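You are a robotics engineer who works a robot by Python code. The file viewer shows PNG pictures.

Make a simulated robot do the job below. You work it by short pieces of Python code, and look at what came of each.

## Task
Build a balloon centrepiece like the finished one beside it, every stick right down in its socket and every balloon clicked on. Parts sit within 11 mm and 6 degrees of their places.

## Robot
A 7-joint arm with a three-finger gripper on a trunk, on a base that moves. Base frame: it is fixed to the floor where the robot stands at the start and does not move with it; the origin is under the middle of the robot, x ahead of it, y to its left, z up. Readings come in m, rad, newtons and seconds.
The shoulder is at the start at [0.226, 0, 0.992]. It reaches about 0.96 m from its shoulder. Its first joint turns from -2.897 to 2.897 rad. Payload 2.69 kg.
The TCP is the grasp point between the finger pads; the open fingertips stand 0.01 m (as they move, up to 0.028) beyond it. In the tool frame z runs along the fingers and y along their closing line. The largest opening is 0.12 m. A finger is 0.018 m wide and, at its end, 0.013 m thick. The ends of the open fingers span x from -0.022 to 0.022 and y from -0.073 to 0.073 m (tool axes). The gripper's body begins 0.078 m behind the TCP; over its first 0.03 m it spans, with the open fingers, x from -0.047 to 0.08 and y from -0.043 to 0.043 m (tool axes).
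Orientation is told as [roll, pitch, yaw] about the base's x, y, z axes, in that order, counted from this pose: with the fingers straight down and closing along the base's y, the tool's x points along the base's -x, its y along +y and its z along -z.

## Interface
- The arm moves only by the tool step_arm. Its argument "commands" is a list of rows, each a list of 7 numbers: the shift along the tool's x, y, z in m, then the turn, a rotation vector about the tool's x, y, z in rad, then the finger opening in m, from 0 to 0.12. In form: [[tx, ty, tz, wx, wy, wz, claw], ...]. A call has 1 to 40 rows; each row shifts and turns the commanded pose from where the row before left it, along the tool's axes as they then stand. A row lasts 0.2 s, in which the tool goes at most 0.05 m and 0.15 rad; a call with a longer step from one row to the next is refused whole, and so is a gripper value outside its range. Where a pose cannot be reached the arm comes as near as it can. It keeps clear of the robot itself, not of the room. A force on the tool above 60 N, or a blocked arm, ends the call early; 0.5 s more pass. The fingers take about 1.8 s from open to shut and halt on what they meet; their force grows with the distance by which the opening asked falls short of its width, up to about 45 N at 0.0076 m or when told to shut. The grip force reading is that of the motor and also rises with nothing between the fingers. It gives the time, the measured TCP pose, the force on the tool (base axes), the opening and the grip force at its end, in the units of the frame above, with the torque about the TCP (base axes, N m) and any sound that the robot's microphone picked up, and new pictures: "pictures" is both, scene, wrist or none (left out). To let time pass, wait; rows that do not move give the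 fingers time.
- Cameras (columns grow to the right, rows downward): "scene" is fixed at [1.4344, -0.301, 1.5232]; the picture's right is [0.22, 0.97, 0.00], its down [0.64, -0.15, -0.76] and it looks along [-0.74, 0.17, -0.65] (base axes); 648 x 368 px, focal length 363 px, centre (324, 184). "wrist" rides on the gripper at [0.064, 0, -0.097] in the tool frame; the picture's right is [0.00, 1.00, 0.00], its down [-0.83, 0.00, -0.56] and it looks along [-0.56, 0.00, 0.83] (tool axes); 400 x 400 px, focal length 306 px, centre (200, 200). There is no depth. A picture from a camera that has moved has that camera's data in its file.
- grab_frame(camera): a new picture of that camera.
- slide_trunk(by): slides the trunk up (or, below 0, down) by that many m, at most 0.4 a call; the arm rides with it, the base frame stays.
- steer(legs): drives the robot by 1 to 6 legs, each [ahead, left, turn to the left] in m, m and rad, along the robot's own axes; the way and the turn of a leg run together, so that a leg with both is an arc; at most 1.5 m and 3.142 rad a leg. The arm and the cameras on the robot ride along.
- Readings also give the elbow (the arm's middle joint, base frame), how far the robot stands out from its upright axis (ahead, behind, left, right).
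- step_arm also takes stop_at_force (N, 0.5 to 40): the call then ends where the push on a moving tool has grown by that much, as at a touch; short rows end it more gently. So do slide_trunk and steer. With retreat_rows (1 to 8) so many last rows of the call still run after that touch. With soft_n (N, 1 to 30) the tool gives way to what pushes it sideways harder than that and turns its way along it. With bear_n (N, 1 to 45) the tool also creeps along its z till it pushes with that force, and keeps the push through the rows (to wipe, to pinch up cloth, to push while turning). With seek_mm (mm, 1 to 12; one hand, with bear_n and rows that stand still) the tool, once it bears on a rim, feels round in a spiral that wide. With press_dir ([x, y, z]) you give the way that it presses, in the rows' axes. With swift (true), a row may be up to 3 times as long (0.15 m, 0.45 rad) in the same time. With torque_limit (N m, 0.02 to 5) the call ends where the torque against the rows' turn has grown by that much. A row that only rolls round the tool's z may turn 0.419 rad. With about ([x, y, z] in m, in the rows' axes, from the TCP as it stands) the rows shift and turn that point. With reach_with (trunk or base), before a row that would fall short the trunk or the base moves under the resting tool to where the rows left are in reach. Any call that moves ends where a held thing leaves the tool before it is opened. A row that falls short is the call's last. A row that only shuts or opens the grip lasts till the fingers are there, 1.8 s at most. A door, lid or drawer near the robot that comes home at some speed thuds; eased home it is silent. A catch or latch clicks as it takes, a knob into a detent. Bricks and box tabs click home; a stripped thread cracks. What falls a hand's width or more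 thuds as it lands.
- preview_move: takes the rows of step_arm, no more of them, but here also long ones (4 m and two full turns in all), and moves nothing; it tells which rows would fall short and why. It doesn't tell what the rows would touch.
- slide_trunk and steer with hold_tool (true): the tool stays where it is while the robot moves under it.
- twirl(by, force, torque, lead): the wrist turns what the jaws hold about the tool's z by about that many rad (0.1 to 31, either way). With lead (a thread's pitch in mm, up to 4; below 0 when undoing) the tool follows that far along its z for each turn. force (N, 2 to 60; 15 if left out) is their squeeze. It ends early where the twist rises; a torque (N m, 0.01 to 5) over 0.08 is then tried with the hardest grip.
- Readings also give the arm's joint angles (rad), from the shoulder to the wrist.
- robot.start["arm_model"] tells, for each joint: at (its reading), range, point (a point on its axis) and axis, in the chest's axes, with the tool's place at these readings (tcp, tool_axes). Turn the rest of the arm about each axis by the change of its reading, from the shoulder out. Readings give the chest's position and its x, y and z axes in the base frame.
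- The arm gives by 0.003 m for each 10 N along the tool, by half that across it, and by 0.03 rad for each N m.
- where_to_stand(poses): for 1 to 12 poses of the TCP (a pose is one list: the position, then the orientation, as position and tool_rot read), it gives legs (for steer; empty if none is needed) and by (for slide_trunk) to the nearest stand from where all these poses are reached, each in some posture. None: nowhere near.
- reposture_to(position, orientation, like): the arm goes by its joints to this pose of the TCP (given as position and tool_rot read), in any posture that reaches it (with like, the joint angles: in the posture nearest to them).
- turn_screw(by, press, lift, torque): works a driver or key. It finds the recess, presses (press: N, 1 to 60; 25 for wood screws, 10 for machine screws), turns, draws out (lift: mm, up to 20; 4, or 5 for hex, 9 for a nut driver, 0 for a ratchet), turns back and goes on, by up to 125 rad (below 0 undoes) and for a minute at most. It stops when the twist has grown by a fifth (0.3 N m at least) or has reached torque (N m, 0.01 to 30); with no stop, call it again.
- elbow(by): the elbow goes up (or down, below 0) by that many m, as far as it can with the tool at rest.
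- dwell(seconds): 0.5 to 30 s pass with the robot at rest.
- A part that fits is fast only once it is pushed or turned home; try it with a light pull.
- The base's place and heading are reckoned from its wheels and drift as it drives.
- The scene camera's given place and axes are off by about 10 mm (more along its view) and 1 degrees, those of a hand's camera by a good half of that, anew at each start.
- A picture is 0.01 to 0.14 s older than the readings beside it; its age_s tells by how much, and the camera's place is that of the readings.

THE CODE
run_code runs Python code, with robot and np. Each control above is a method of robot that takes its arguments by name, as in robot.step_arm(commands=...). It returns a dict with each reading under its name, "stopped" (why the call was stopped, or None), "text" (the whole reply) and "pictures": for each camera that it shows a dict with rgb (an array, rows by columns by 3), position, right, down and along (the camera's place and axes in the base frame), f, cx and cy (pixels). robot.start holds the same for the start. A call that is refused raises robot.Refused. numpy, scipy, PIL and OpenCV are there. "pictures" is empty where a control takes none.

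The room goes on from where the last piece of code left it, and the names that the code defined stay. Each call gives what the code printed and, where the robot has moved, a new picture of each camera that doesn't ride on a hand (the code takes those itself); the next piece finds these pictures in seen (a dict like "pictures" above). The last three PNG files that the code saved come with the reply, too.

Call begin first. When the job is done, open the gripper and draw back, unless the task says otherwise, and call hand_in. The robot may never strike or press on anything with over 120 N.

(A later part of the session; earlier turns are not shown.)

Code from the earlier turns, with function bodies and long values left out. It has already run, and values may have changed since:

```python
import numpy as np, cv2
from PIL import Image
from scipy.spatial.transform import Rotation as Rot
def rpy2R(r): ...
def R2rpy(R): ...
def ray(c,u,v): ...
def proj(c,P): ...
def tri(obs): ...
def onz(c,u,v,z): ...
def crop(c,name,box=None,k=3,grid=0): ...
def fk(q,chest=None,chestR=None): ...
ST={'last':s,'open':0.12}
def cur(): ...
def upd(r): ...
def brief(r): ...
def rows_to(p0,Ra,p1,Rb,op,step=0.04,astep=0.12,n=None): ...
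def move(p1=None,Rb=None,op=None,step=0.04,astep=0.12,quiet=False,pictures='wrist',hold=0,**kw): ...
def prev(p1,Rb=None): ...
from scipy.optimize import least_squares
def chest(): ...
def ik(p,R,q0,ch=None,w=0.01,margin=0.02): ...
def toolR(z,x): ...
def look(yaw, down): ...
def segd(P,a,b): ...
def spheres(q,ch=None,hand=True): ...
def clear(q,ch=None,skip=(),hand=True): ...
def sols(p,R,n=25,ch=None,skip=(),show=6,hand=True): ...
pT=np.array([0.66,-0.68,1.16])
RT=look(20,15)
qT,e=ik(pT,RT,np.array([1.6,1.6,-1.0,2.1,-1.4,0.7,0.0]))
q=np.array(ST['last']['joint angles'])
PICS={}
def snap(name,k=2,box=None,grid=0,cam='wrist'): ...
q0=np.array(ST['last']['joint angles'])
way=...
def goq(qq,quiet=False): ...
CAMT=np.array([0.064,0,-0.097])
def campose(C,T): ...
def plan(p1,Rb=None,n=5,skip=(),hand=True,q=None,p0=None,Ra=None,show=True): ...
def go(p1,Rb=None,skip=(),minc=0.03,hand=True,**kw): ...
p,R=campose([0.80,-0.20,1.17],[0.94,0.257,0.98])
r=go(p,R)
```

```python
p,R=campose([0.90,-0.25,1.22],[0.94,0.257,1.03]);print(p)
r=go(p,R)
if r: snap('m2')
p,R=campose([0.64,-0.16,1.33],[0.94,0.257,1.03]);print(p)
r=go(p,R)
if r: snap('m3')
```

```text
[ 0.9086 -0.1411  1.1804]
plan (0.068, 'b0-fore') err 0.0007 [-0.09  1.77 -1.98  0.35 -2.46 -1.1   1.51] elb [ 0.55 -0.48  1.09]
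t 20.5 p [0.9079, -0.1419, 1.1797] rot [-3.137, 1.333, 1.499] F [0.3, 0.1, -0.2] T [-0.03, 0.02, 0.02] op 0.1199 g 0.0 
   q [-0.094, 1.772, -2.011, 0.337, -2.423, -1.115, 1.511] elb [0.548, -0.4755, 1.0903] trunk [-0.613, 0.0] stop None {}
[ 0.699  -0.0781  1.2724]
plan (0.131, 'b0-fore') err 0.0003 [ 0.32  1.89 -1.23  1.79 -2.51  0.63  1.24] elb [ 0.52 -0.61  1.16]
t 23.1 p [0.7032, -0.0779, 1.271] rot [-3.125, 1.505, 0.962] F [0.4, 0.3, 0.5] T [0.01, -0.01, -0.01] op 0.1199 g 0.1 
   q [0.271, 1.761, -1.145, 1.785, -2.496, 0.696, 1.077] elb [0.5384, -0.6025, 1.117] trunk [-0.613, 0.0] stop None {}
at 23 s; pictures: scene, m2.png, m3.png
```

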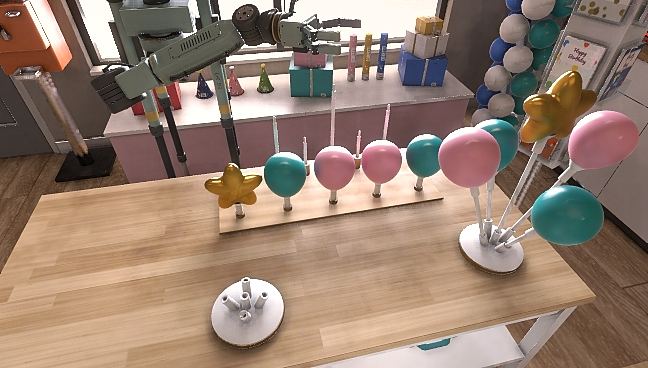

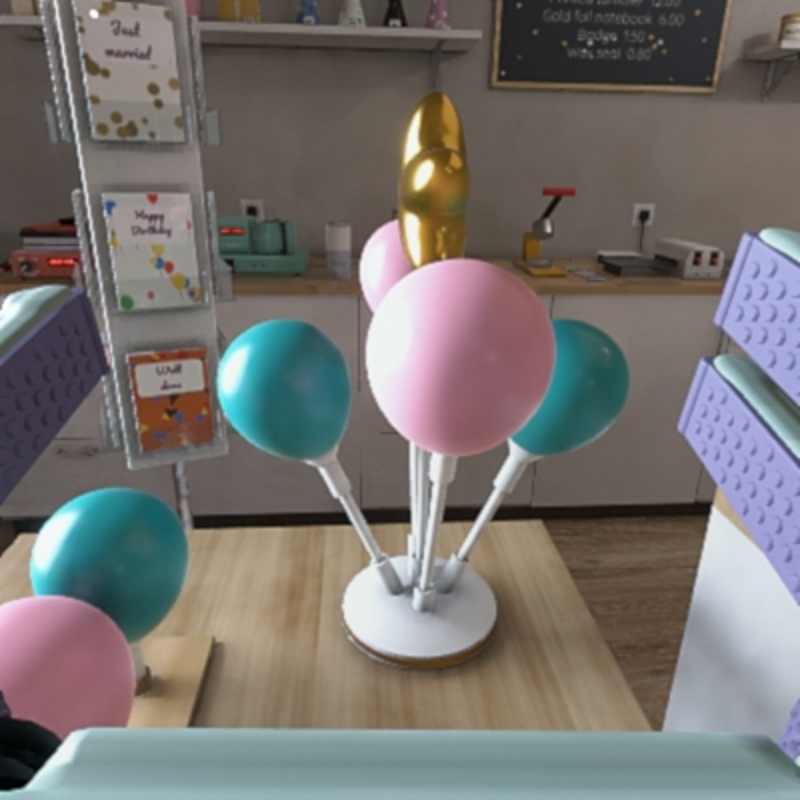

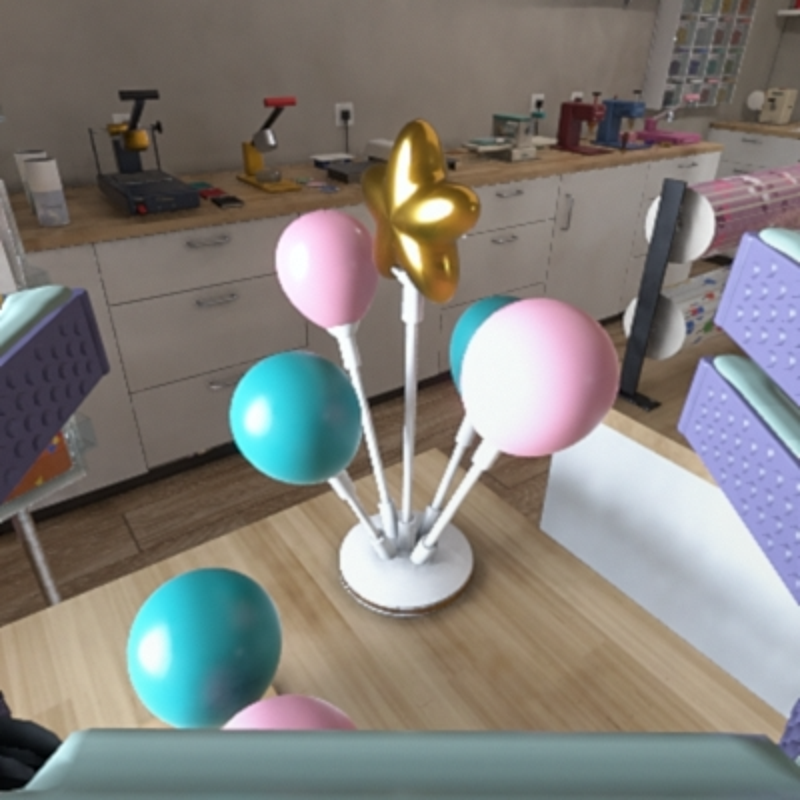

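```python
crop(PICS['m1'],'a.png',(130,80,300,325),5,10)
crop(PICS['m2'],'b.png',(130,190,300,340),6,10)
crop(PICS['m3'],'c.png',(140,120,270,315),6,10);
```

```text
at 23 s; pictures: a.png, b.png, c.png
```

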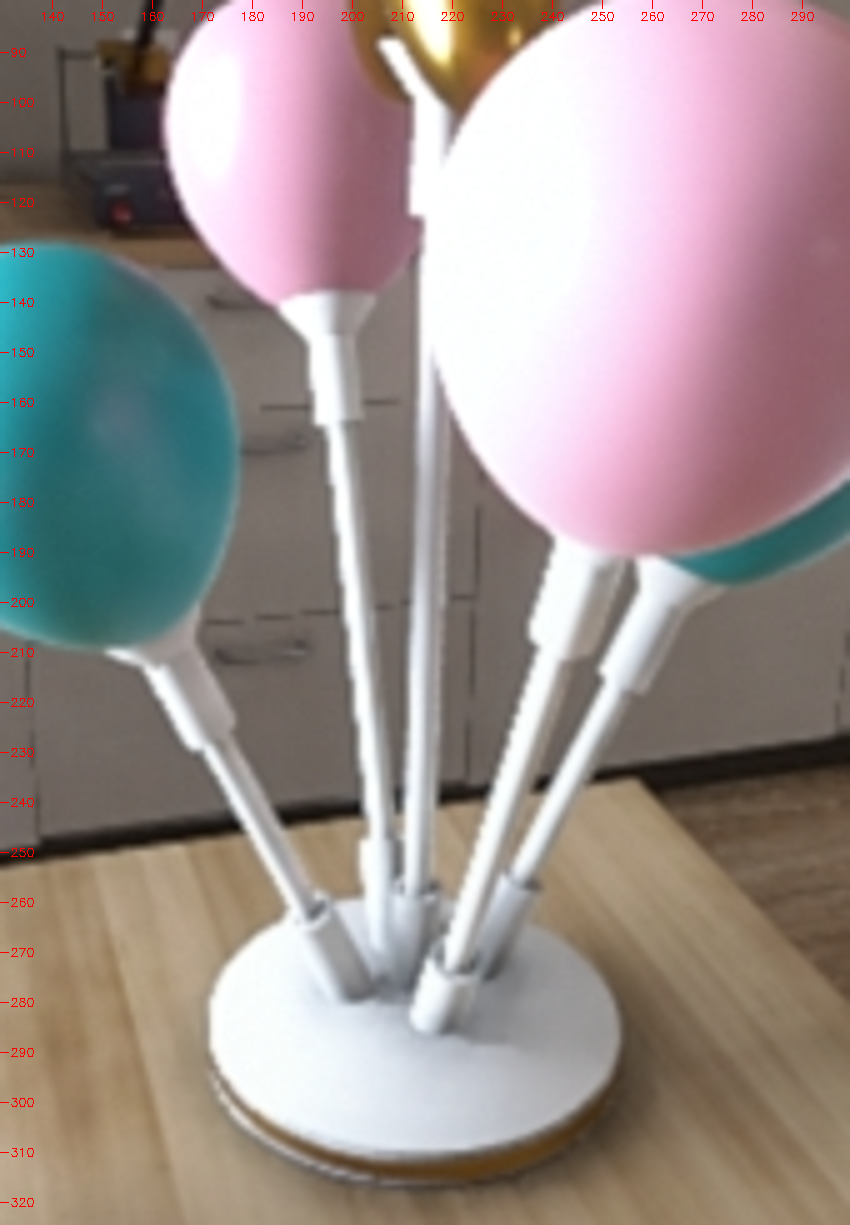

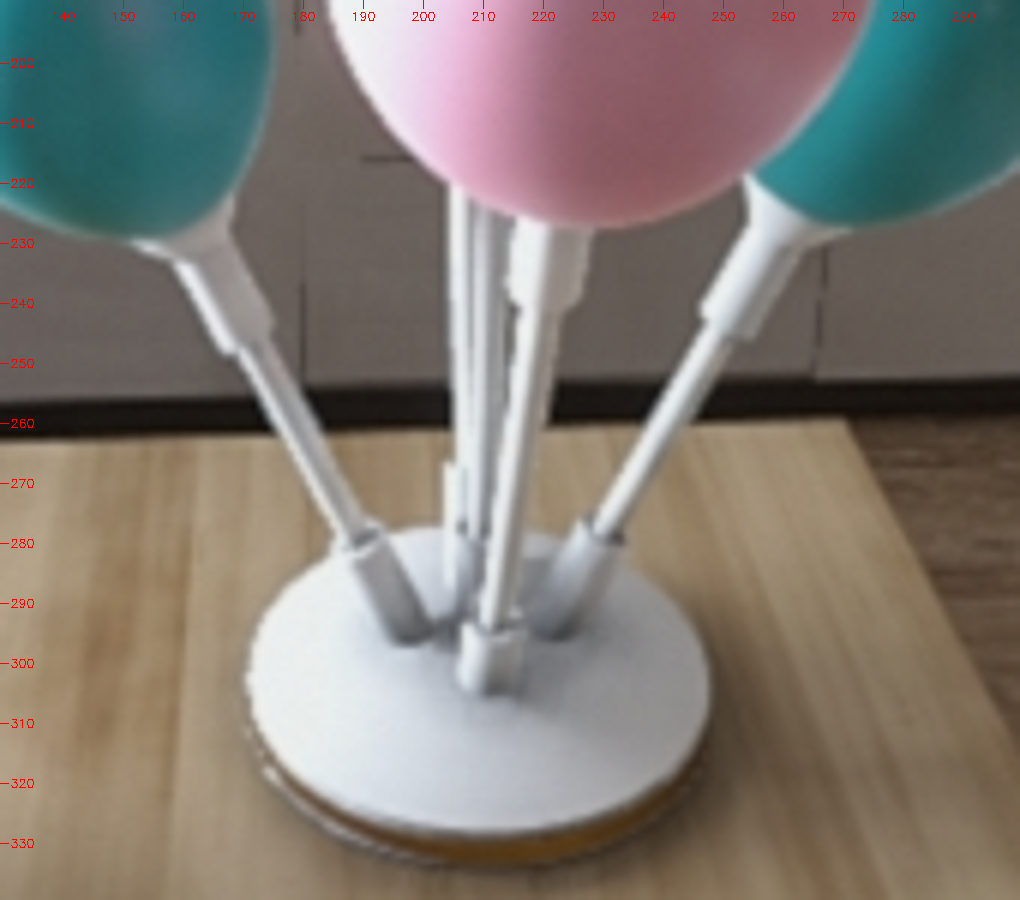

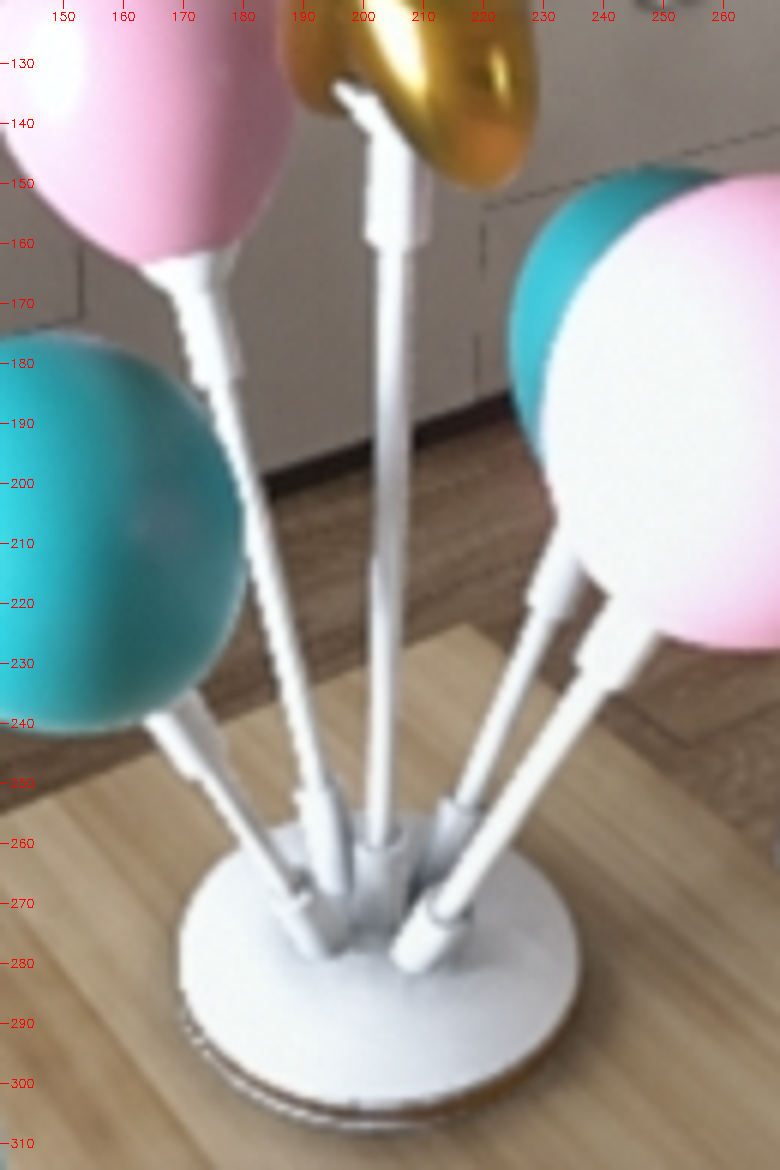

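```python
def o(name,X,Y,x0=0,y0=0,k=2): return (PICS[name],x0+X/k,y0+Y/k)
a=lambda X,Y:o('m1',X,Y,130,80,5);b=lambda X,Y:o('m2',X,Y,130,190,6);c=lambda X,Y:o('m3',X,Y,140,120,6)
M={'tealnear':([a(312,912),b(360,538),c(293,892)],[a(212,738),b(248,343),c(205,768)]),
'tealfar':([a(519,880),b(602,535),c(459,808)],[a(624,680),b(728,328),c(546,608)]),
'pinkR':([a(456,968),b(494,625),c(449,912)],[a(563,646),b(544,300),c(599,675)]),
'pinkL':([a(380,842),c(318,792)],[a(338,422),c(219,381)]),
'star':([a(417,892),c(380,843)],[a(434,214),c(395,243)])}
for k,(s_,t_) in M.items():
    A,e1=tri(s_);B,e2=tri(t_);d=B-A;L=np.linalg.norm(d)
    print(k,A,B,'len %.4f tilt %.1f az %.1f'%(L,np.degrees(np.arccos(d[2]/L)),np.degrees(np.arctan2(d[1],d[0]))),np.abs(e1).max(),np.abs(e2).max())
```

```text
tealnear [0.9227 0.2649 0.8595] [0.8878 0.2643 0.9347] len 0.0829 tilt 24.9 az -178.9 0.7 0.7
tealfar [1.0055 0.27   0.8545] [1.0439 0.2693 0.9336] len 0.0879 tilt 25.9 az -1.0 1.1 1.3
pinkR [0.9637 0.2245 0.855 ] [0.9661 0.1603 1.0016] len 0.1601 tilt 23.7 az -87.9 1.8 1.5
pinkL [0.966  0.3125 0.8544] [0.9685 0.3804 1.0099] len 0.1696 tilt 23.6 az 87.9 0.3 0.2
star [0.9684 0.2741 0.8539] [0.9669 0.2678 1.1056] len 0.2517 tilt 1.5 az -103.0 0.4 0.2
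at 23 s; pictures: none, as the robot has not moved
```

```python
def camR(c): return np.stack([c['right'],c['down'],c['along']],1)
for k,c in PICS.items():
    print(k,c['R'].T@(c['position']-c['tcp']),Rot.from_matrix(c['R'].T@camR(c)).as_rotvec(),c['age_s'])
B0=np.array([1.0,-0.365,0.82])
p,R=campose([0.80,-0.42,1.17],B0);print(p)
r=go(p,R)
if r: snap('e1',2)
p,R=campose([0.84,-0.56,1.02],B0);print(p)
r=go(p,R)
if r: snap('e2',2)
```

```text
v1 [ 0.061  -0.0012 -0.0969] [-0.4615 -0.4608  1.5172] 0.035
m1 [ 0.0607  0.0009 -0.0973] [-0.4602 -0.4609  1.5163] 0.03
m2 [ 0.0631  0.0014 -0.0975] [-0.4618 -0.4623  1.5166] 0.034
m3 [ 0.0648 -0.0006 -0.0966] [-0.4631 -0.4602  1.5162] 0.044
[ 0.8581 -0.404   1.0706]
plan (0.114, 'b0-palm') err 0.0000 [ 0.77  1.71 -1.32  1.87 -2.26  1.04  1.02] elb [ 0.47 -0.76  1.09]
t 25.8 p [0.8553, -0.4057, 1.0749] rot [0.012, 1.13, -2.86] F [0.2, 0.1, -0.6] T [-0.01, 0.02, 0.01] op 0.1199 g 0.1 
   q [0.775, 1.695, -1.302, 1.878, -2.264, 1.058, 1.0] elb [0.466, -0.7633, 1.0913] trunk [-0.613, 0.0] stop None {}
[ 0.8982 -0.489   0.9487]
plan (0.019, 'table-elbow') err 0.0006 [ 0.89  1.04 -1.13  1.5  -1.23  0.66 -0.87] elb [ 0.42 -0.76  0.87]
NOT MOVED every row is in reach
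at 26 s; pictures: scene, e1.png
```

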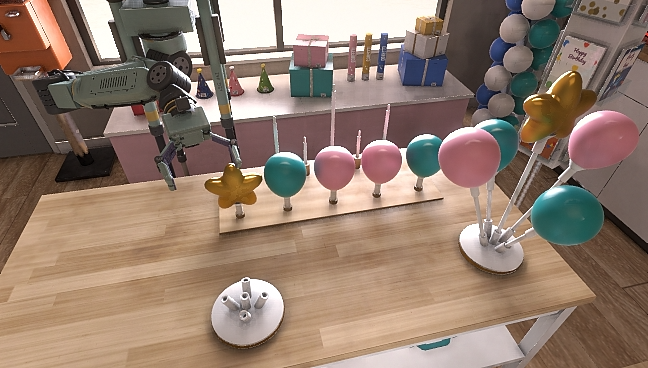

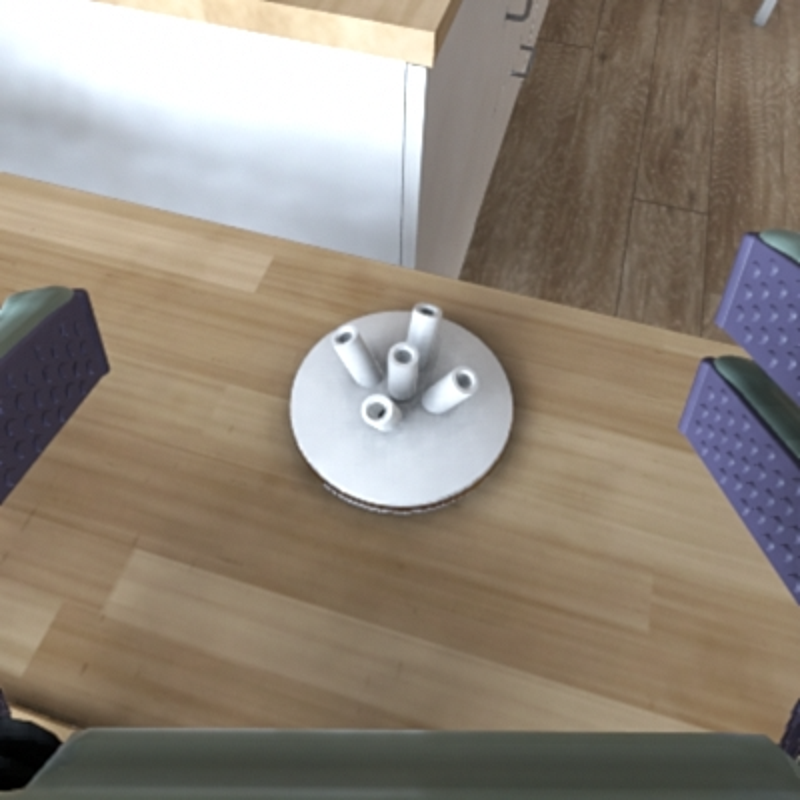

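```python
r=upd(robot.elbow(by=0.12));brief(r)
CAMN=np.array([0.0625,0,-0.097])
def meas():
    r=ST['last'];return np.array(r['position']),rpy2R(r['tool_rot'])
def sync():
    p,R=meas();c=robot.grab_frame(camera='wrist')['pictures']['wrist']
    ST['cp']=(p+np.array(c['position'])-R@CAMN)/2;ST['cR']=R
def cur(): return ST['cp'].copy(),ST['cR'].copy()
LOG=[]
def send(rows,pictures='wrist',**kw):
    r=upd(robot.step_arm(commands=[list(map(float,x)) for x in rows],pictures=pictures,**kw))
    ST['open']=float(rows[-1][6])
    if r['stopped'] or any(k in kw for k in ('bear_n','soft_n','seek_mm')): sync()
    else:
        p,R=cur()
        for x in rows:
            p=p+R@np.array(x[:3]);R=R@Rot.from_rotvec(x[3:6]).as_matrix()
        ST['cp'],ST['cR']=p,R
        pm,Rm=meas();e=[pm-p,Rot.from_matrix(Rm@R.T).as_rotvec()]
        if 'wrist' in r['pictures']: e.append(np.array(r['pictures']['wrist']['position'])-Rm@CAMN-p)
        LOG.append(e)
    return r
def move(p1=None,Rb=None,op=None,step=0.04,astep=0.12,quiet=False,hold=0,**kw):
    p0,Ra=cur()
    if p1 is None:p1=p0
    if Rb is None:Rb=Ra
    if op is None: op=ST['open']
    rows=rows_to(p0,Ra,np.array(p1,float),Rb,op,step,astep)+[[0,0,0,0,0,0,float(op)]]*hold
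    while rows:
        r=send(rows[:40],**kw);rows=rows[40:]
        if r['stopped']:break
    if not quiet:
        brief(r)
        if not r['stopped'] and LOG: print('   err mm/mrad',[np.round(x*1000,1) for x in LOG[-1]])
    return r
def snap(name,k=2,box=None,grid=0,cam='wrist'):
    c=dict(robot.grab_frame(camera=cam)['pictures'][cam]);c['tcp'],c['R']=meas();c['cp'],c['cR']=cur();c['q']=np.array(ST['last']['joint angles']);c['chest']=chest();PICS[name]=c
    if k: crop(c,name+'.png',box,k,grid)
    return c
sync()
p,R=campose([0.84,-0.56,1.04],B0);print(p)
r=go(p,R,hold=2)
if r: snap('e2',2)
```

```text
t 27.1 p [0.8559, -0.4042, 1.0755] rot [0.006, 1.13, -2.865] F [0.6, 0.0, 0.6] T [-0.02, 0.02, 0.04] op 0.1199 g 0.1 
   q [0.827, 2.079, -1.571, 1.876, -2.159, 0.75, 1.295] elb [0.4307, -0.7444, 1.2106] trunk [-0.613, 0.0] stop None {}
[ 0.896  -0.4917  0.9645]
plan (0.101, 'b0-palm') err 0.0001 [ 0.93  1.78 -1.91  1.51 -2.5  -0.44  1.07] elb [ 0.43 -0.8   1.1 ]
t 29.1 p [0.8957, -0.4942, 0.9631] rot [0.005, 1.441, -2.256] F [0.2, 0.3, 0.8] T [0.01, 0.0, -0.03] op 0.1199 g 0.1 
   q [0.915, 1.826, -1.976, 1.508, -2.356, -0.471, 0.979] elb [0.4292, -0.7975, 1.1152] trunk [-0.613, 0.0] stop None {}
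   err mm/mrad [array([-0.3, -2.5, -1.4]), array([-5. ,  3.3, -3. ]), array([-0.1, -1.6, -1.3])]
at 29 s; pictures: scene, e2.png
```

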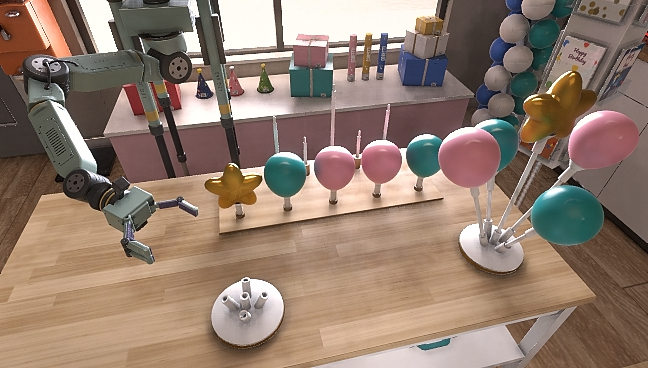

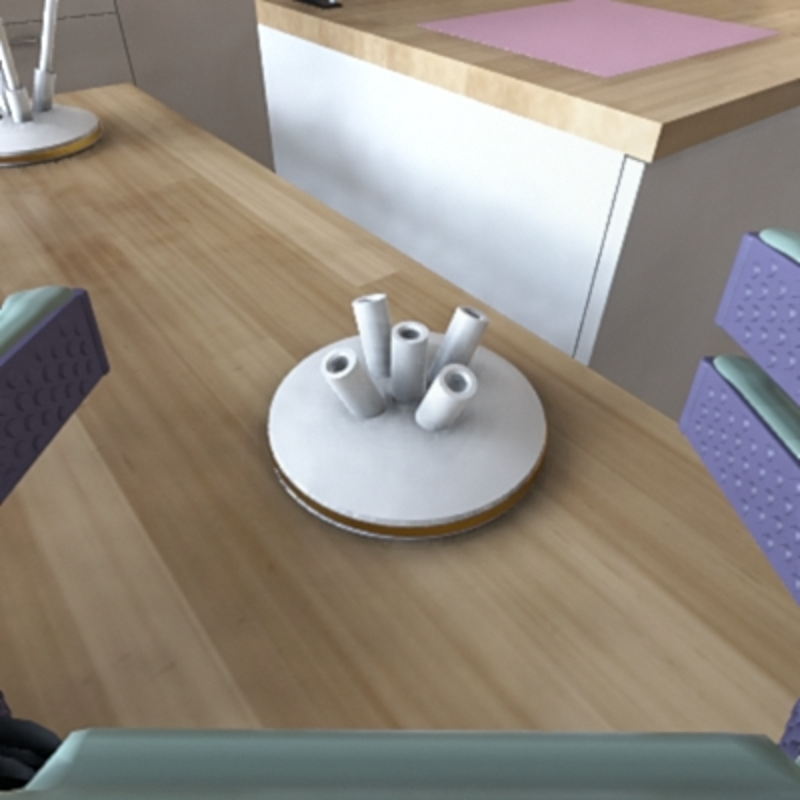

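```python
def roll(p,R,a):
    C=p+R@CAMT;ax=R@np.array([-0.56,0,0.83]);ax/=np.linalg.norm(ax)
    R2=Rot.from_rotvec(ax*np.radians(a)).as_matrix()@R;return C-R2@CAMT,R2
B0=np.array([1.0,-0.365,0.84])
for nm,C,ro in [('e3',[0.93,-0.53,0.99],0),('e4',[0.90,-0.44,1.02],25),('e5',[0.87,-0.33,1.04],-20),('e6',[0.96,-0.38,1.05],0)]:
    p,R=roll(*campose(C,B0),ro);print(nm,p)
    r=go(p,R,hold=2,minc=0.02)
    if r: snap(nm,2)
```

```text
e3 [ 0.9651 -0.4473  0.9163]
plan (0.059, 'base-fing') err 0.0001 [ 0.46  1.64 -2.18  0.72 -2.54 -1.04  1.25] elb [ 0.53 -0.67  1.04]
t 31.0 p [0.9617, -0.4484, 0.9179] rot [0.008, 1.465, -1.969] F [0.1, 0.3, 0.0] T [0.02, 0.0, -0.02] op 0.1199 g 0.0 
   q [0.485, 1.656, -2.19, 0.764, -2.52, -1.023, 1.227] elb [0.524, -0.6799, 1.0445] trunk [-0.613, 0.0] stop None {}
   err mm/mrad [array([-3.4, -1.1,  1.6]), array([-2.5,  0.2, -4.9]), array([-3.6, -0.6,  1.5])]
e4 [ 0.954  -0.4001  0.9252]
plan (0.048, 'b0-fore') err 0.0002 [ 0.66  1.65 -1.7   1.56 -2.47  0.54  1.38] elb [ 0.5  -0.73  1.06]
t 33.4 p [0.9524, -0.4033, 0.9232] rot [-0.551, 1.095, 2.919] F [-0.6, 0.1, -0.5] T [-0.03, -0.05, 0.01] op 0.1199 g 0.1 
   q [0.681, 1.524, -1.585, 1.566, -2.464, 0.611, 1.215] elb [0.4917, -0.7378, 1.0201] trunk [-0.613, 0.0] stop None {}
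   err mm/mrad [array([-1.6, -3.2, -2. ]), array([-0.7, -2.2, -0.8]), array([-1.2, -3.5, -2.1])]
e5 [ 0.9337 -0.3467  0.9442]
plan (0.011, 'b0-fore') err 0.0000 [ 0.4   1.67 -1.67  1.57 -2.65  1.18  1.3 ] elb [ 0.54 -0.65  1.07]
NOT MOVED every row is in reach
e6 [ 0.9828 -0.3715  0.9364]
plan (0.052, 'base-fing') err 0.0001 [ 0.4   1.71 -1.61  1.14 -1.77  0.86  0.49] elb [ 0.53 -0.64  1.09]
t 34.8 p [0.9821, -0.3751, 0.9335] rot [0.002, 0.792, -2.783] F [-0.1, -0.7, -0.7] T [0.0, 0.02, 0.02] op 0.1199 g 0.0 
   q [0.398, 1.759, -1.689, 1.15, -1.707, 0.815, 0.51] elb [0.5313, -0.6442, 1.1027] trunk [-0.613, 0.0] stop None {}
   err mm/mrad [array([-0.7, -3.6, -2.9]), array([-2.1,  1.5, -1.6]), array([ 1.1, -2. , -3.5])]
at 35 s; pictures: scene, e3.png, e4.png, e6.png
```

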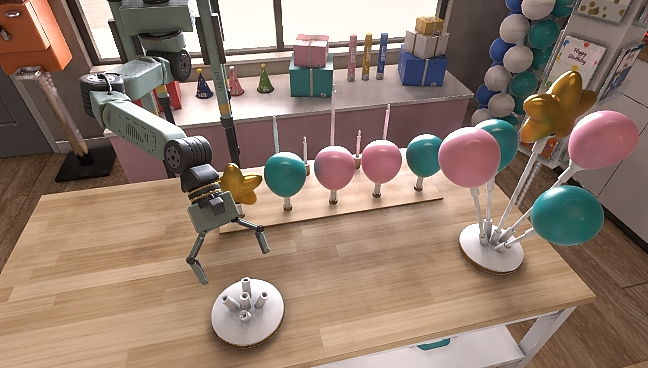

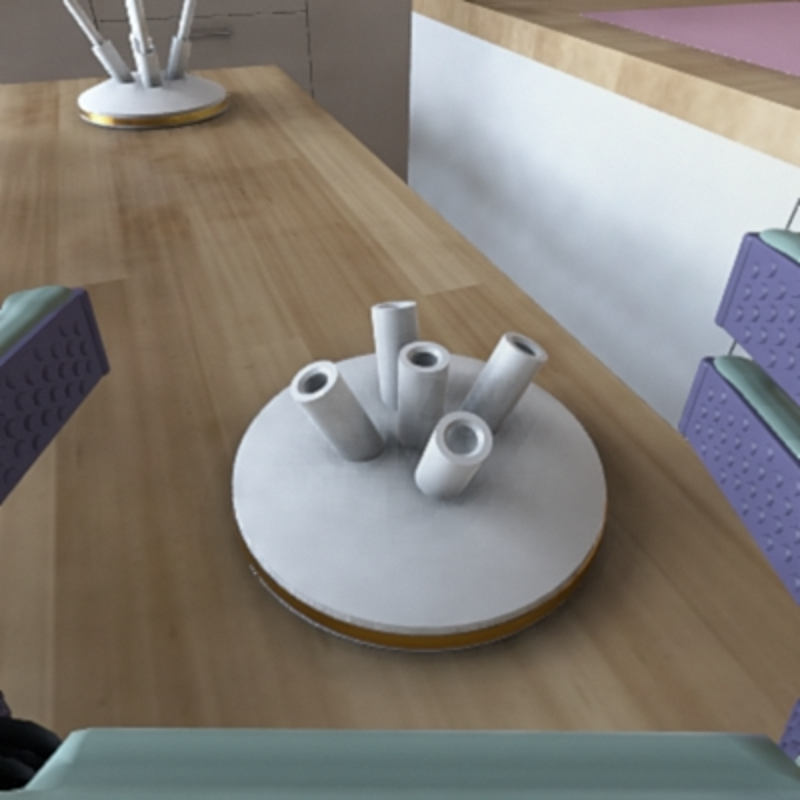

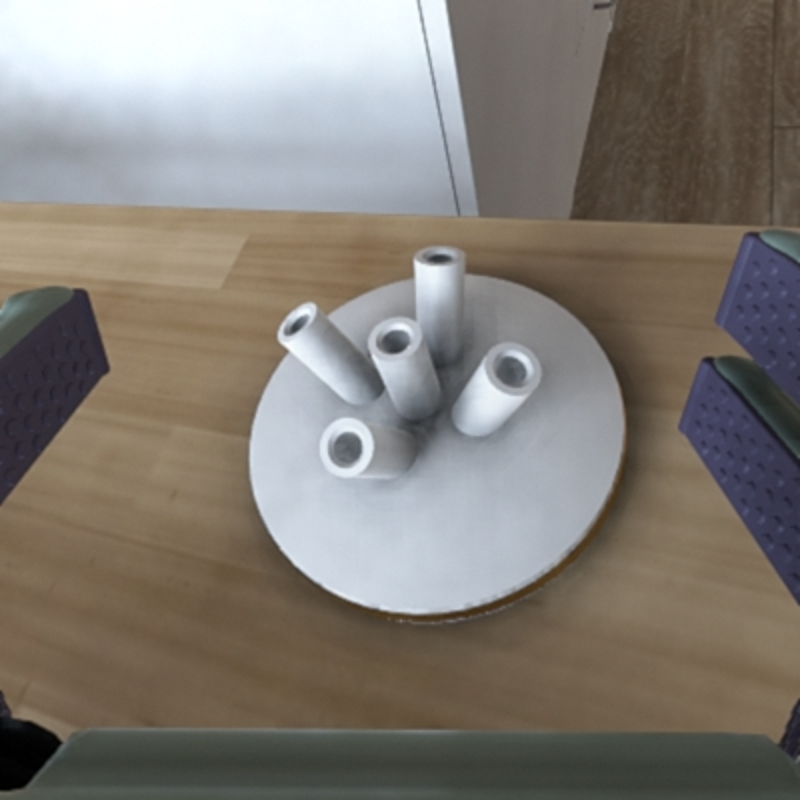

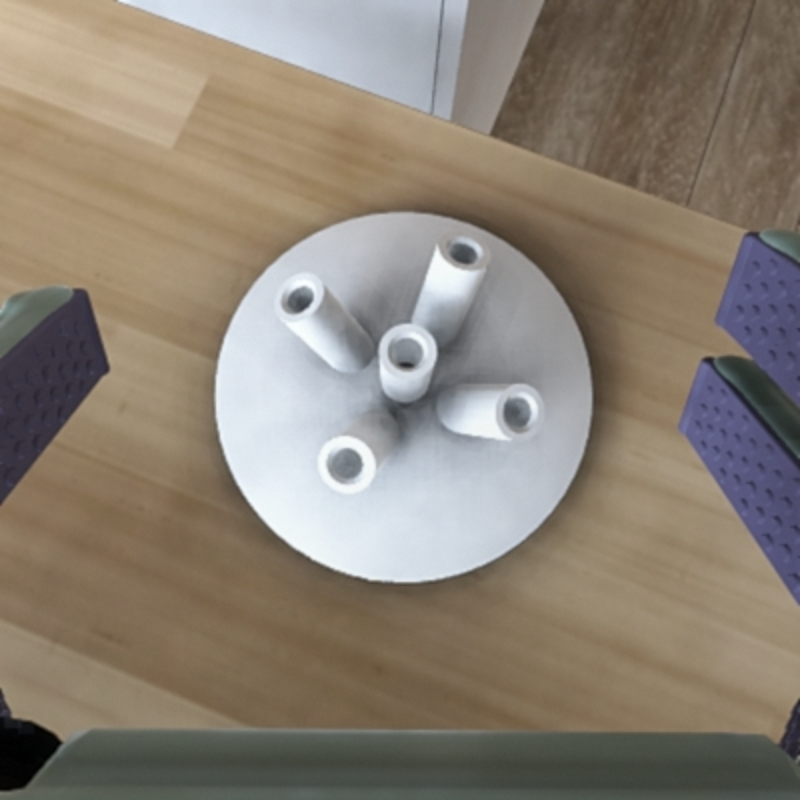

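```python
def sheet(items,name,k,cols=2):
    ims=[crop(PICS[n],None,bx,k) for n,bx in items]
    h=max(i.shape[0] for i in ims);w=max(i.shape[1] for i in ims);rows=(len(ims)+cols-1)//cols
    A=np.zeros((h*rows,w*cols,3),np.uint8)
    for j,i in enumerate(ims): A[(j//cols)*h:(j//cols)*h+i.shape[0],(j%cols)*w:(j%cols)*w+i.shape[1]]=i
    Image.fromarray(A).save(name)
SO={'e1':dict(C=(402,354),N=(376,411),F=(427,311),L=(344,336),R=(464,380)),
'e2':dict(C=(409,332),N=(339,364),F=(474,313),L=(370,298),R=(457,381)),
'e3':dict(C=(424,356),N=(315,381),F=(526,347),L=(394,304),R=(463,437)),
'e4':dict(C=(395,340),N=(347,448),F=(440,257),L=(298,323),R=(512,369)),
'e6':dict(C=(407,350),N=(346,464),F=(464,251),L=(300,297),R=(520,410))}
for k in 'CNFLR':
    P,e=tri([o(n,*SO[n][k]) for n in SO]);print(k,P,np.array(e).ravel())
crop(PICS['e3'],'a.png',(135,140,285,260),8)
crop(PICS['e4'],'b.png',(130,115,280,250),8)
crop(PICS['e6'],'c.png',(130,110,280,255),8);
```

```text
C [ 1.0105 -0.3656  0.8583] [ 0.7  2.3  2.  -0.   3.4 -0.8 -5.  -1.8 -1.5  2.9]
N [ 0.9698 -0.3606  0.8544] [ 0.5  1.5  1.9 -0.1  3.6  0.  -4.7 -1.5 -1.5  3.8]
F [ 1.051  -0.3714  0.8557] [ 0.6  1.8  1.3  0.4  2.6 -1.3 -4.2 -1.1 -0.6  1.6]
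L [ 1.0151 -0.3261  0.8574] [ 1.   1.8  1.6  0.3  3.  -0.5 -4.3 -1.7 -2.5  2.6]
R [ 1.0056 -0.4064  0.8544] [ 0.4  1.8  1.8 -0.1  3.8 -1.  -5.  -1.5 -0.6  3.4]
at 35 s; pictures: a.png, b.png, c.png
```

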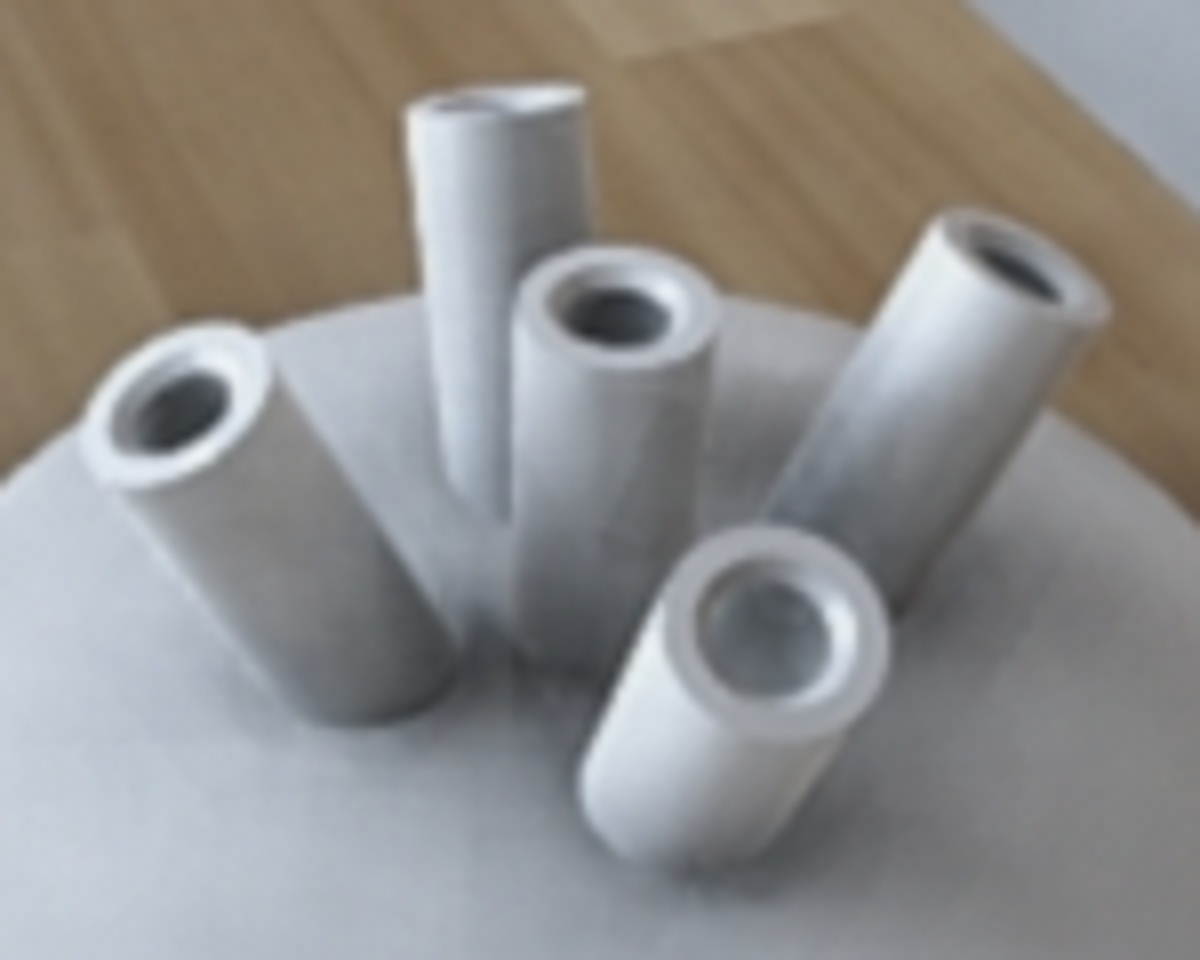

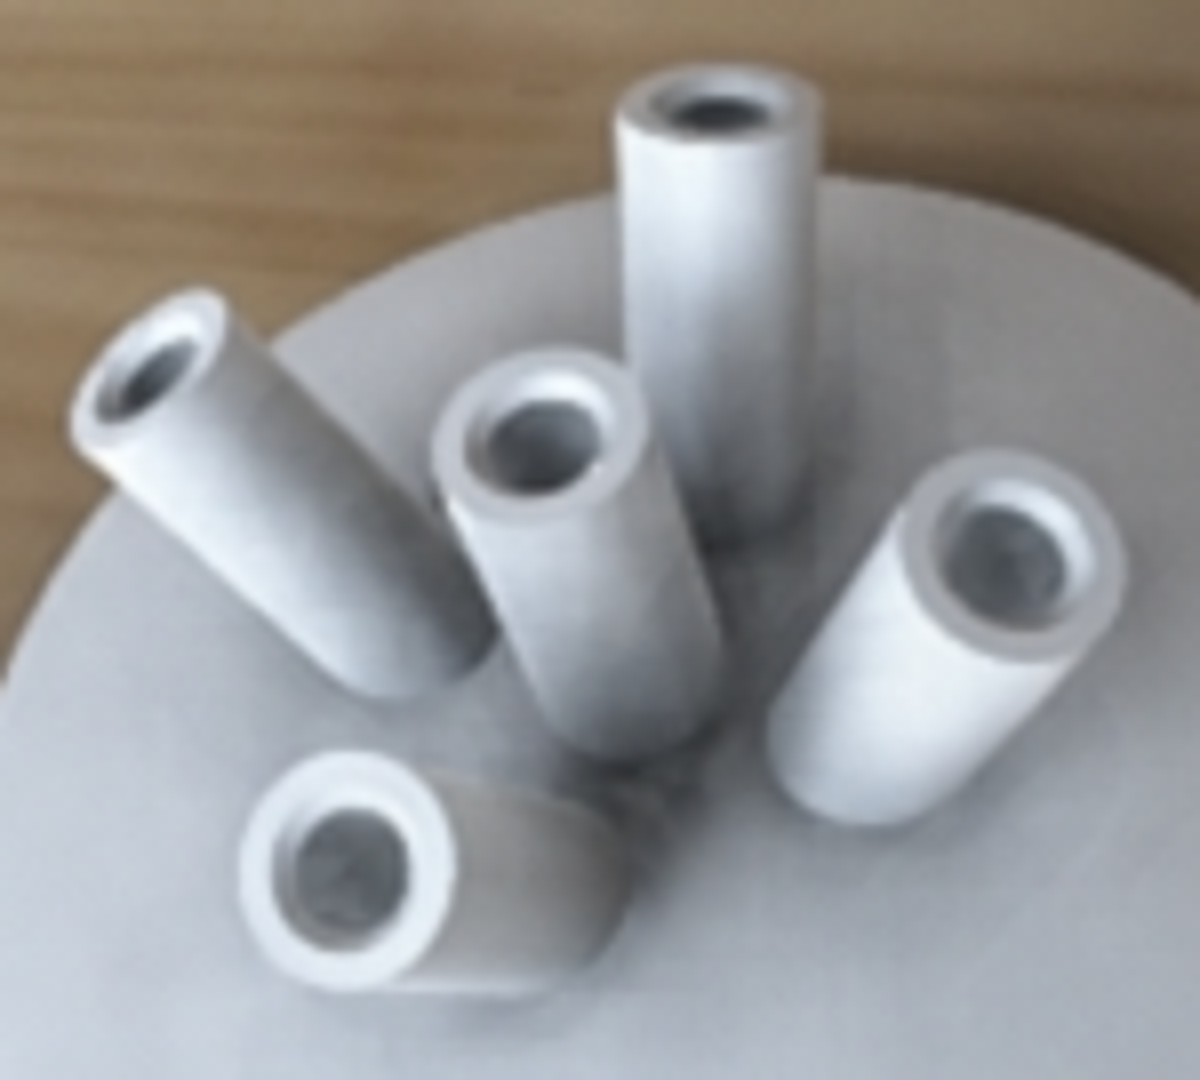

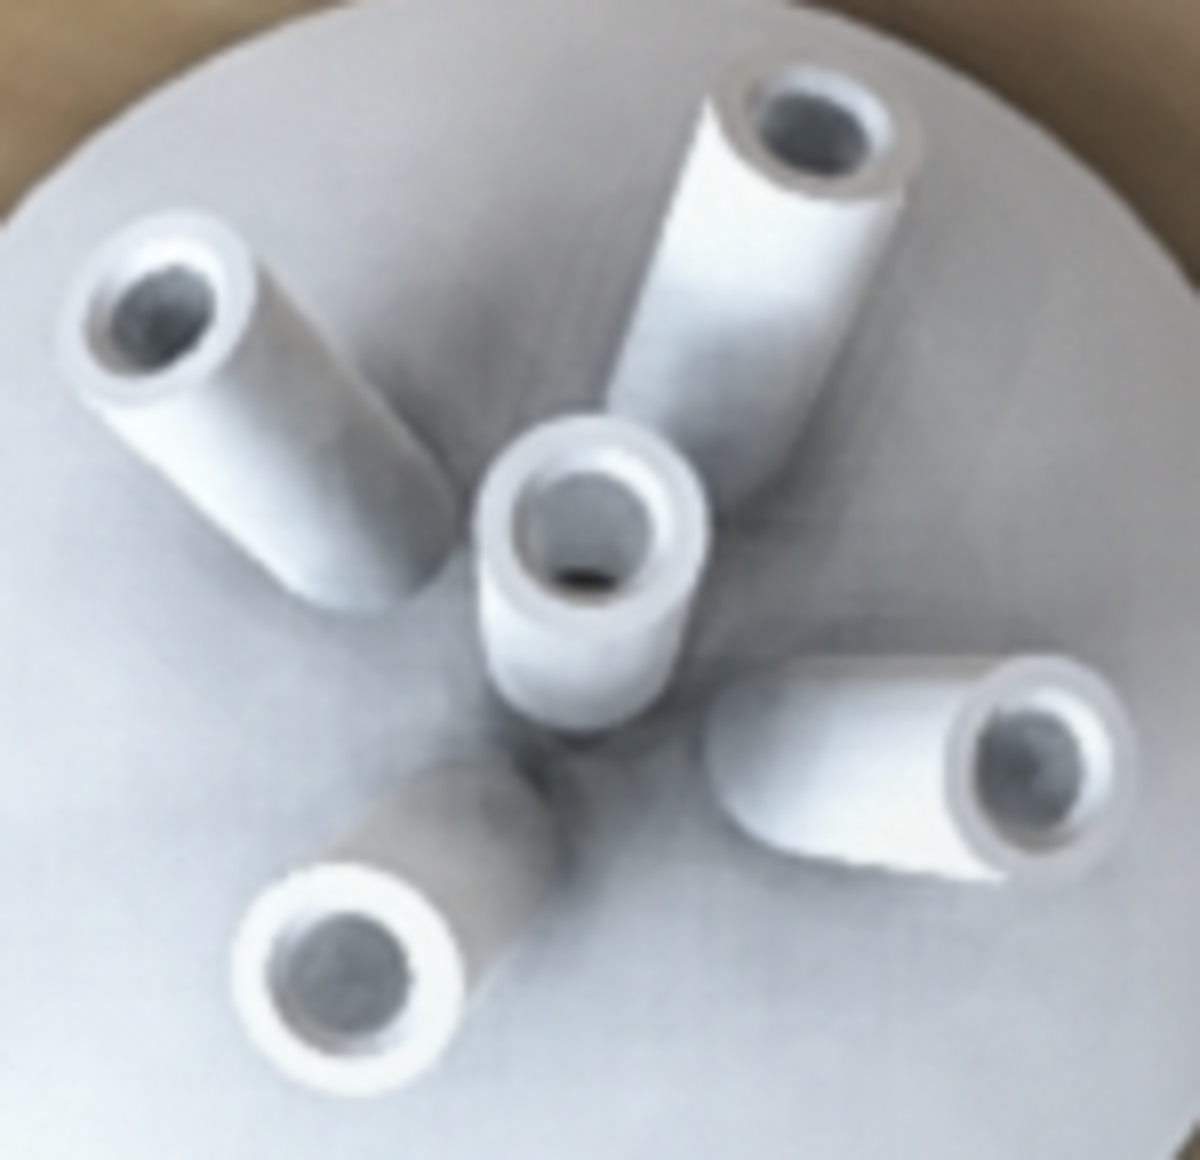

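```python
def gray(c): return cv2.cvtColor(c['rgb'],cv2.COLOR_RGB2GRAY)
def track(c0,c1,pts,guess=None,win=21):
    p0=np.float32(pts)-0.5;g=p0.copy() if guess is None else np.float32(guess)-0.5
    p1,st,er=cv2.calcOpticalFlowPyrLK(gray(c0),gray(c1),p0.reshape(-1,1,2),g.reshape(-1,1,2).copy(),winSize=(win,win),maxLevel=2,flags=cv2.OPTFLOW_USE_INITIAL_FLOW)
    return p1.reshape(-1,2)+0.5
SP=np.array([tri([o(n,*SO[n][k]) for n in SO])[0] for k in 'CNFLR'])
p6,R6=cur();uv6=np.array([SO['e6'][k] for k in 'CNFLR'])/2
for i,d in enumerate([[0,0.02,0],[0,0,0],[0,-0.02,0],[0,0,0],[-0.02,0,0.02],[0,0,0]]):
    r=move(p6+d,R6,hold=2,quiet=True);c=snap('t%d'%i,0)
    uv=track(PICS['e6'],c,uv6,uv6+proj(c,SP)-proj(PICS['e6'],SP))
    # true camera shift from picture, with read orientation
    c0=PICS['e6'];off=uv6-proj(c0,SP)
    def f(x):
        cc=dict(c);cc['position']=c0['position']+x;return (proj(cc,SP)+off-uv).ravel()
    x=least_squares(f,np.zeros(3)).x
    print(d,'pic',np.round(x*1000,1),'camread',np.round((c['position']-c0['position'])*1000,1),'tcpread',np.round((c['tcp']-c0['tcp'])*1000,1),'fk',np.round((fk(c['q'],*c['chest'])[0]-fk(c0['q'],*c0['chest'])[0])*1000,1),'rot',np.round(LOG[-1][1]*1000,1),'px',np.round((uv-uv6).mean(0),2),c['age_s'])
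```

```text
[0, 0.02, 0] pic [-0.  18.4  0.6] camread [-0.6 18.9  1.6] tcpread [ 0.3 20.   1. ] fk [-0.4 19.7  0.6] rot [-2.1  1.5 -2.6] px [27.14 10.08] 0.016
[0, 0, 0] pic [-0.1 -0.1 -0.4] camread [ 1.6 -0.5  0.6] tcpread [1.  0.6 0.5] fk [ 0.2 -1.1 -1.4] rot [-1.7 -1.6 -4.3] px [-0.13  0.44] 0.035
[0, -0.02, 0] pic [  0.4 -19.   -0.2] camread [  0.8 -19.6   2.1] tcpread [  2.1 -17.9   0.5] fk [  0.4 -18.8   0.3] rot [-0.3 -1.1 -2.9] px [-27.54  -8.8 ] 0.023
[0, 0, 0] pic [-0.5 -0.3 -1.2] camread [-0.7 -1.6 -0.7] tcpread [-0.4  0.8 -1.9] fk [-0.6 -0.2 -1.7] rot [-0.4  1.  -2.2] px [-0.33 -1.22] 0.043
[-0.02, 0, 0.02] pic [-18.5  -0.2  16.7] camread [-17.9   0.6  20. ] tcpread [-18.9   0.9  18.8] fk [-20.1   1.7  18.1] rot [-0.4  1.  -2.2] px [  8.71 -16.94] 0.031
[0, 0, 0] pic [-0.1 -0.5  1.1] camread [-0.6 -0.1  3.1] tcpread [ 0.1 -0.3  0.9] fk [-0.1 -0.5  0.4] rot [-0.4  1.  -1.2] px [-0.51  0.34] 0.035
at 40 s; pictures: scene
```

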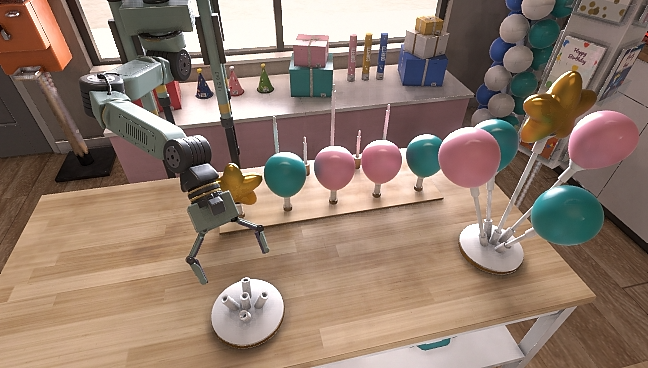

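```python
ST['cp']=ST['cp']+np.array([-0.0005,-0.0022,-0.0018])
p,R=campose([0.86,-0.56,1.10],B0);r=go(p,R,hold=2)
if r: snap('e7',0)
for nm,C,T in [('r1',[0.74,-0.62,1.0],[0.66,-0.30,0.85]),('r2',[0.56,-0.56,1.02],[0.60,-0.25,0.87])]:
    p,R=campose(C,T);print(nm,p)
    r=go(p,R,hold=2,minc=0.03)
    if r: snap(nm,2)
```

```text
plan (0.074, 'base-fing') err 0.0001 [ 0.85  1.29 -1.12  1.38 -1.16  0.82 -0.76] elb [ 0.44 -0.78  0.95]
t 41.6 p [0.9059, -0.4971, 1.0152] rot [0.013, 1.334, -2.186] F [0.5, 0.2, 0.2] T [0.01, -0.03, 0.0] op 0.1199 g 0.0 
   q [0.869, 1.316, -1.164, 1.4, -1.121, 0.787, -0.763] elb [0.4401, -0.7842, 0.9625] trunk [-0.613, 0.0] stop None {}
   err mm/mrad [array([-0.6, -1.8, -0.2]), array([-5.8,  0.4, -5.2]), array([-1.9, -0.2,  1.7])]
r1 [ 0.7142 -0.5169  0.953 ]
plan (0.004, 'table-elbow') err 0.0001 [ 0.85  0.97 -0.99  1.24 -0.58  1.68 -1.3 ] elb [ 0.41 -0.75  0.85]
NOT MOVED every row is in reach
r2 [ 0.5735 -0.4556  0.9708]
plan (0.031, 'b0-fing') err 0.0000 [ 1.52  0.67 -1.38  2.18 -0.88  1.12 -1.  ] elb [ 0.24 -0.76  0.76]
t 44.0 p [0.5719, -0.4554, 0.9678] rot [3.104, 1.427, 1.402] F [-0.8, 1.2, -0.2] T [-0.04, 0.04, 0.01] op 0.1199 g 0.0 
   q [1.527, 0.663, -1.384, 2.185, -0.885, 1.124, -1.002] elb [0.2347, -0.7571, 0.7587] trunk [-0.613, 0.0] stop None {}
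   err mm/mrad [array([-1.6,  0.2, -3. ]), array([-3. , -5. , -3.3]), array([-1.4, -0.3, -1.7])]
at 44 s; pictures: scene, r2.png
```

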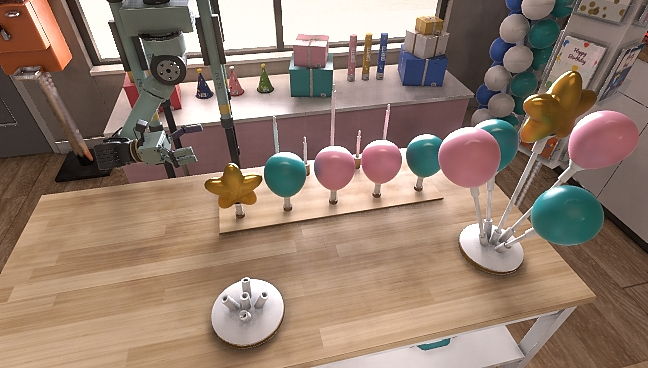

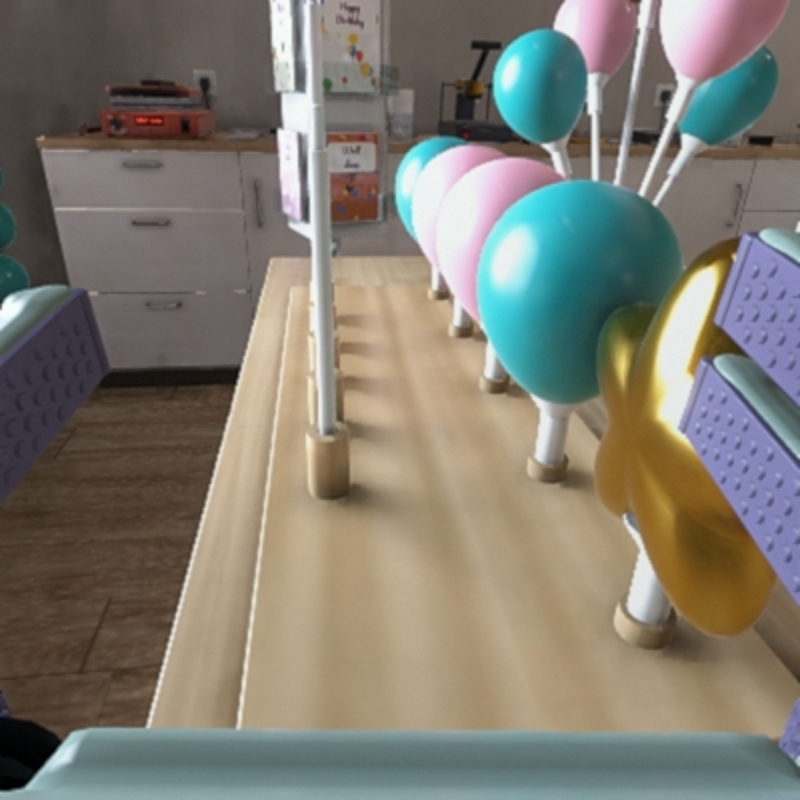

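```python
def elb(by):
    r=upd(robot.elbow(by=by));brief(r);pm,Rm=meas();print('   off',np.round((pm-ST['cp'])*1000,1),np.round(Rot.from_matrix(Rm@ST['cR'].T).as_rotvec()*1000,1));return r
elb(0.35)
snap('r2b',0)
p,R=campose([0.47,-0.50,1.04],[0.62,-0.28,0.85]);print(p)
r=go(p,R,hold=2)
if r: snap('r3',2)
```

```text
t 46.5 p [0.5707, -0.4565, 0.9662] rot [3.099, 1.427, 1.397] F [0.2, -0.2, -0.5] T [0.0, 0.03, 0.01] op 0.1199 g 0.1 
   q [1.377, 1.824, -2.014, 2.189, 0.618, 0.934, -2.374] elb [0.2871, -0.8737, 1.1096] trunk [-0.613, 0.0] stop None {}
   off [-2.8 -0.9 -4.6] [-3.1 -5.8 -3.3]
[ 0.5237 -0.4213  0.9735]
plan (0.06, 'b0-fing') err 0.1889 [ 1.61  1.74 -1.89  2.55  0.84  0.38 -2.62] elb [ 0.21 -0.89  1.08]
NOT MOVED would fall short: row 4, 5 (row 4: joint 4 at its end (1 is at the shoulder); short by 0.007 m and 0.052 rad; the last pose is in reach with the trunk moved by -0.25 m; with reach_with the robot looks for a place from which the rows are in reach)
at 47 s; pictures: scene
```

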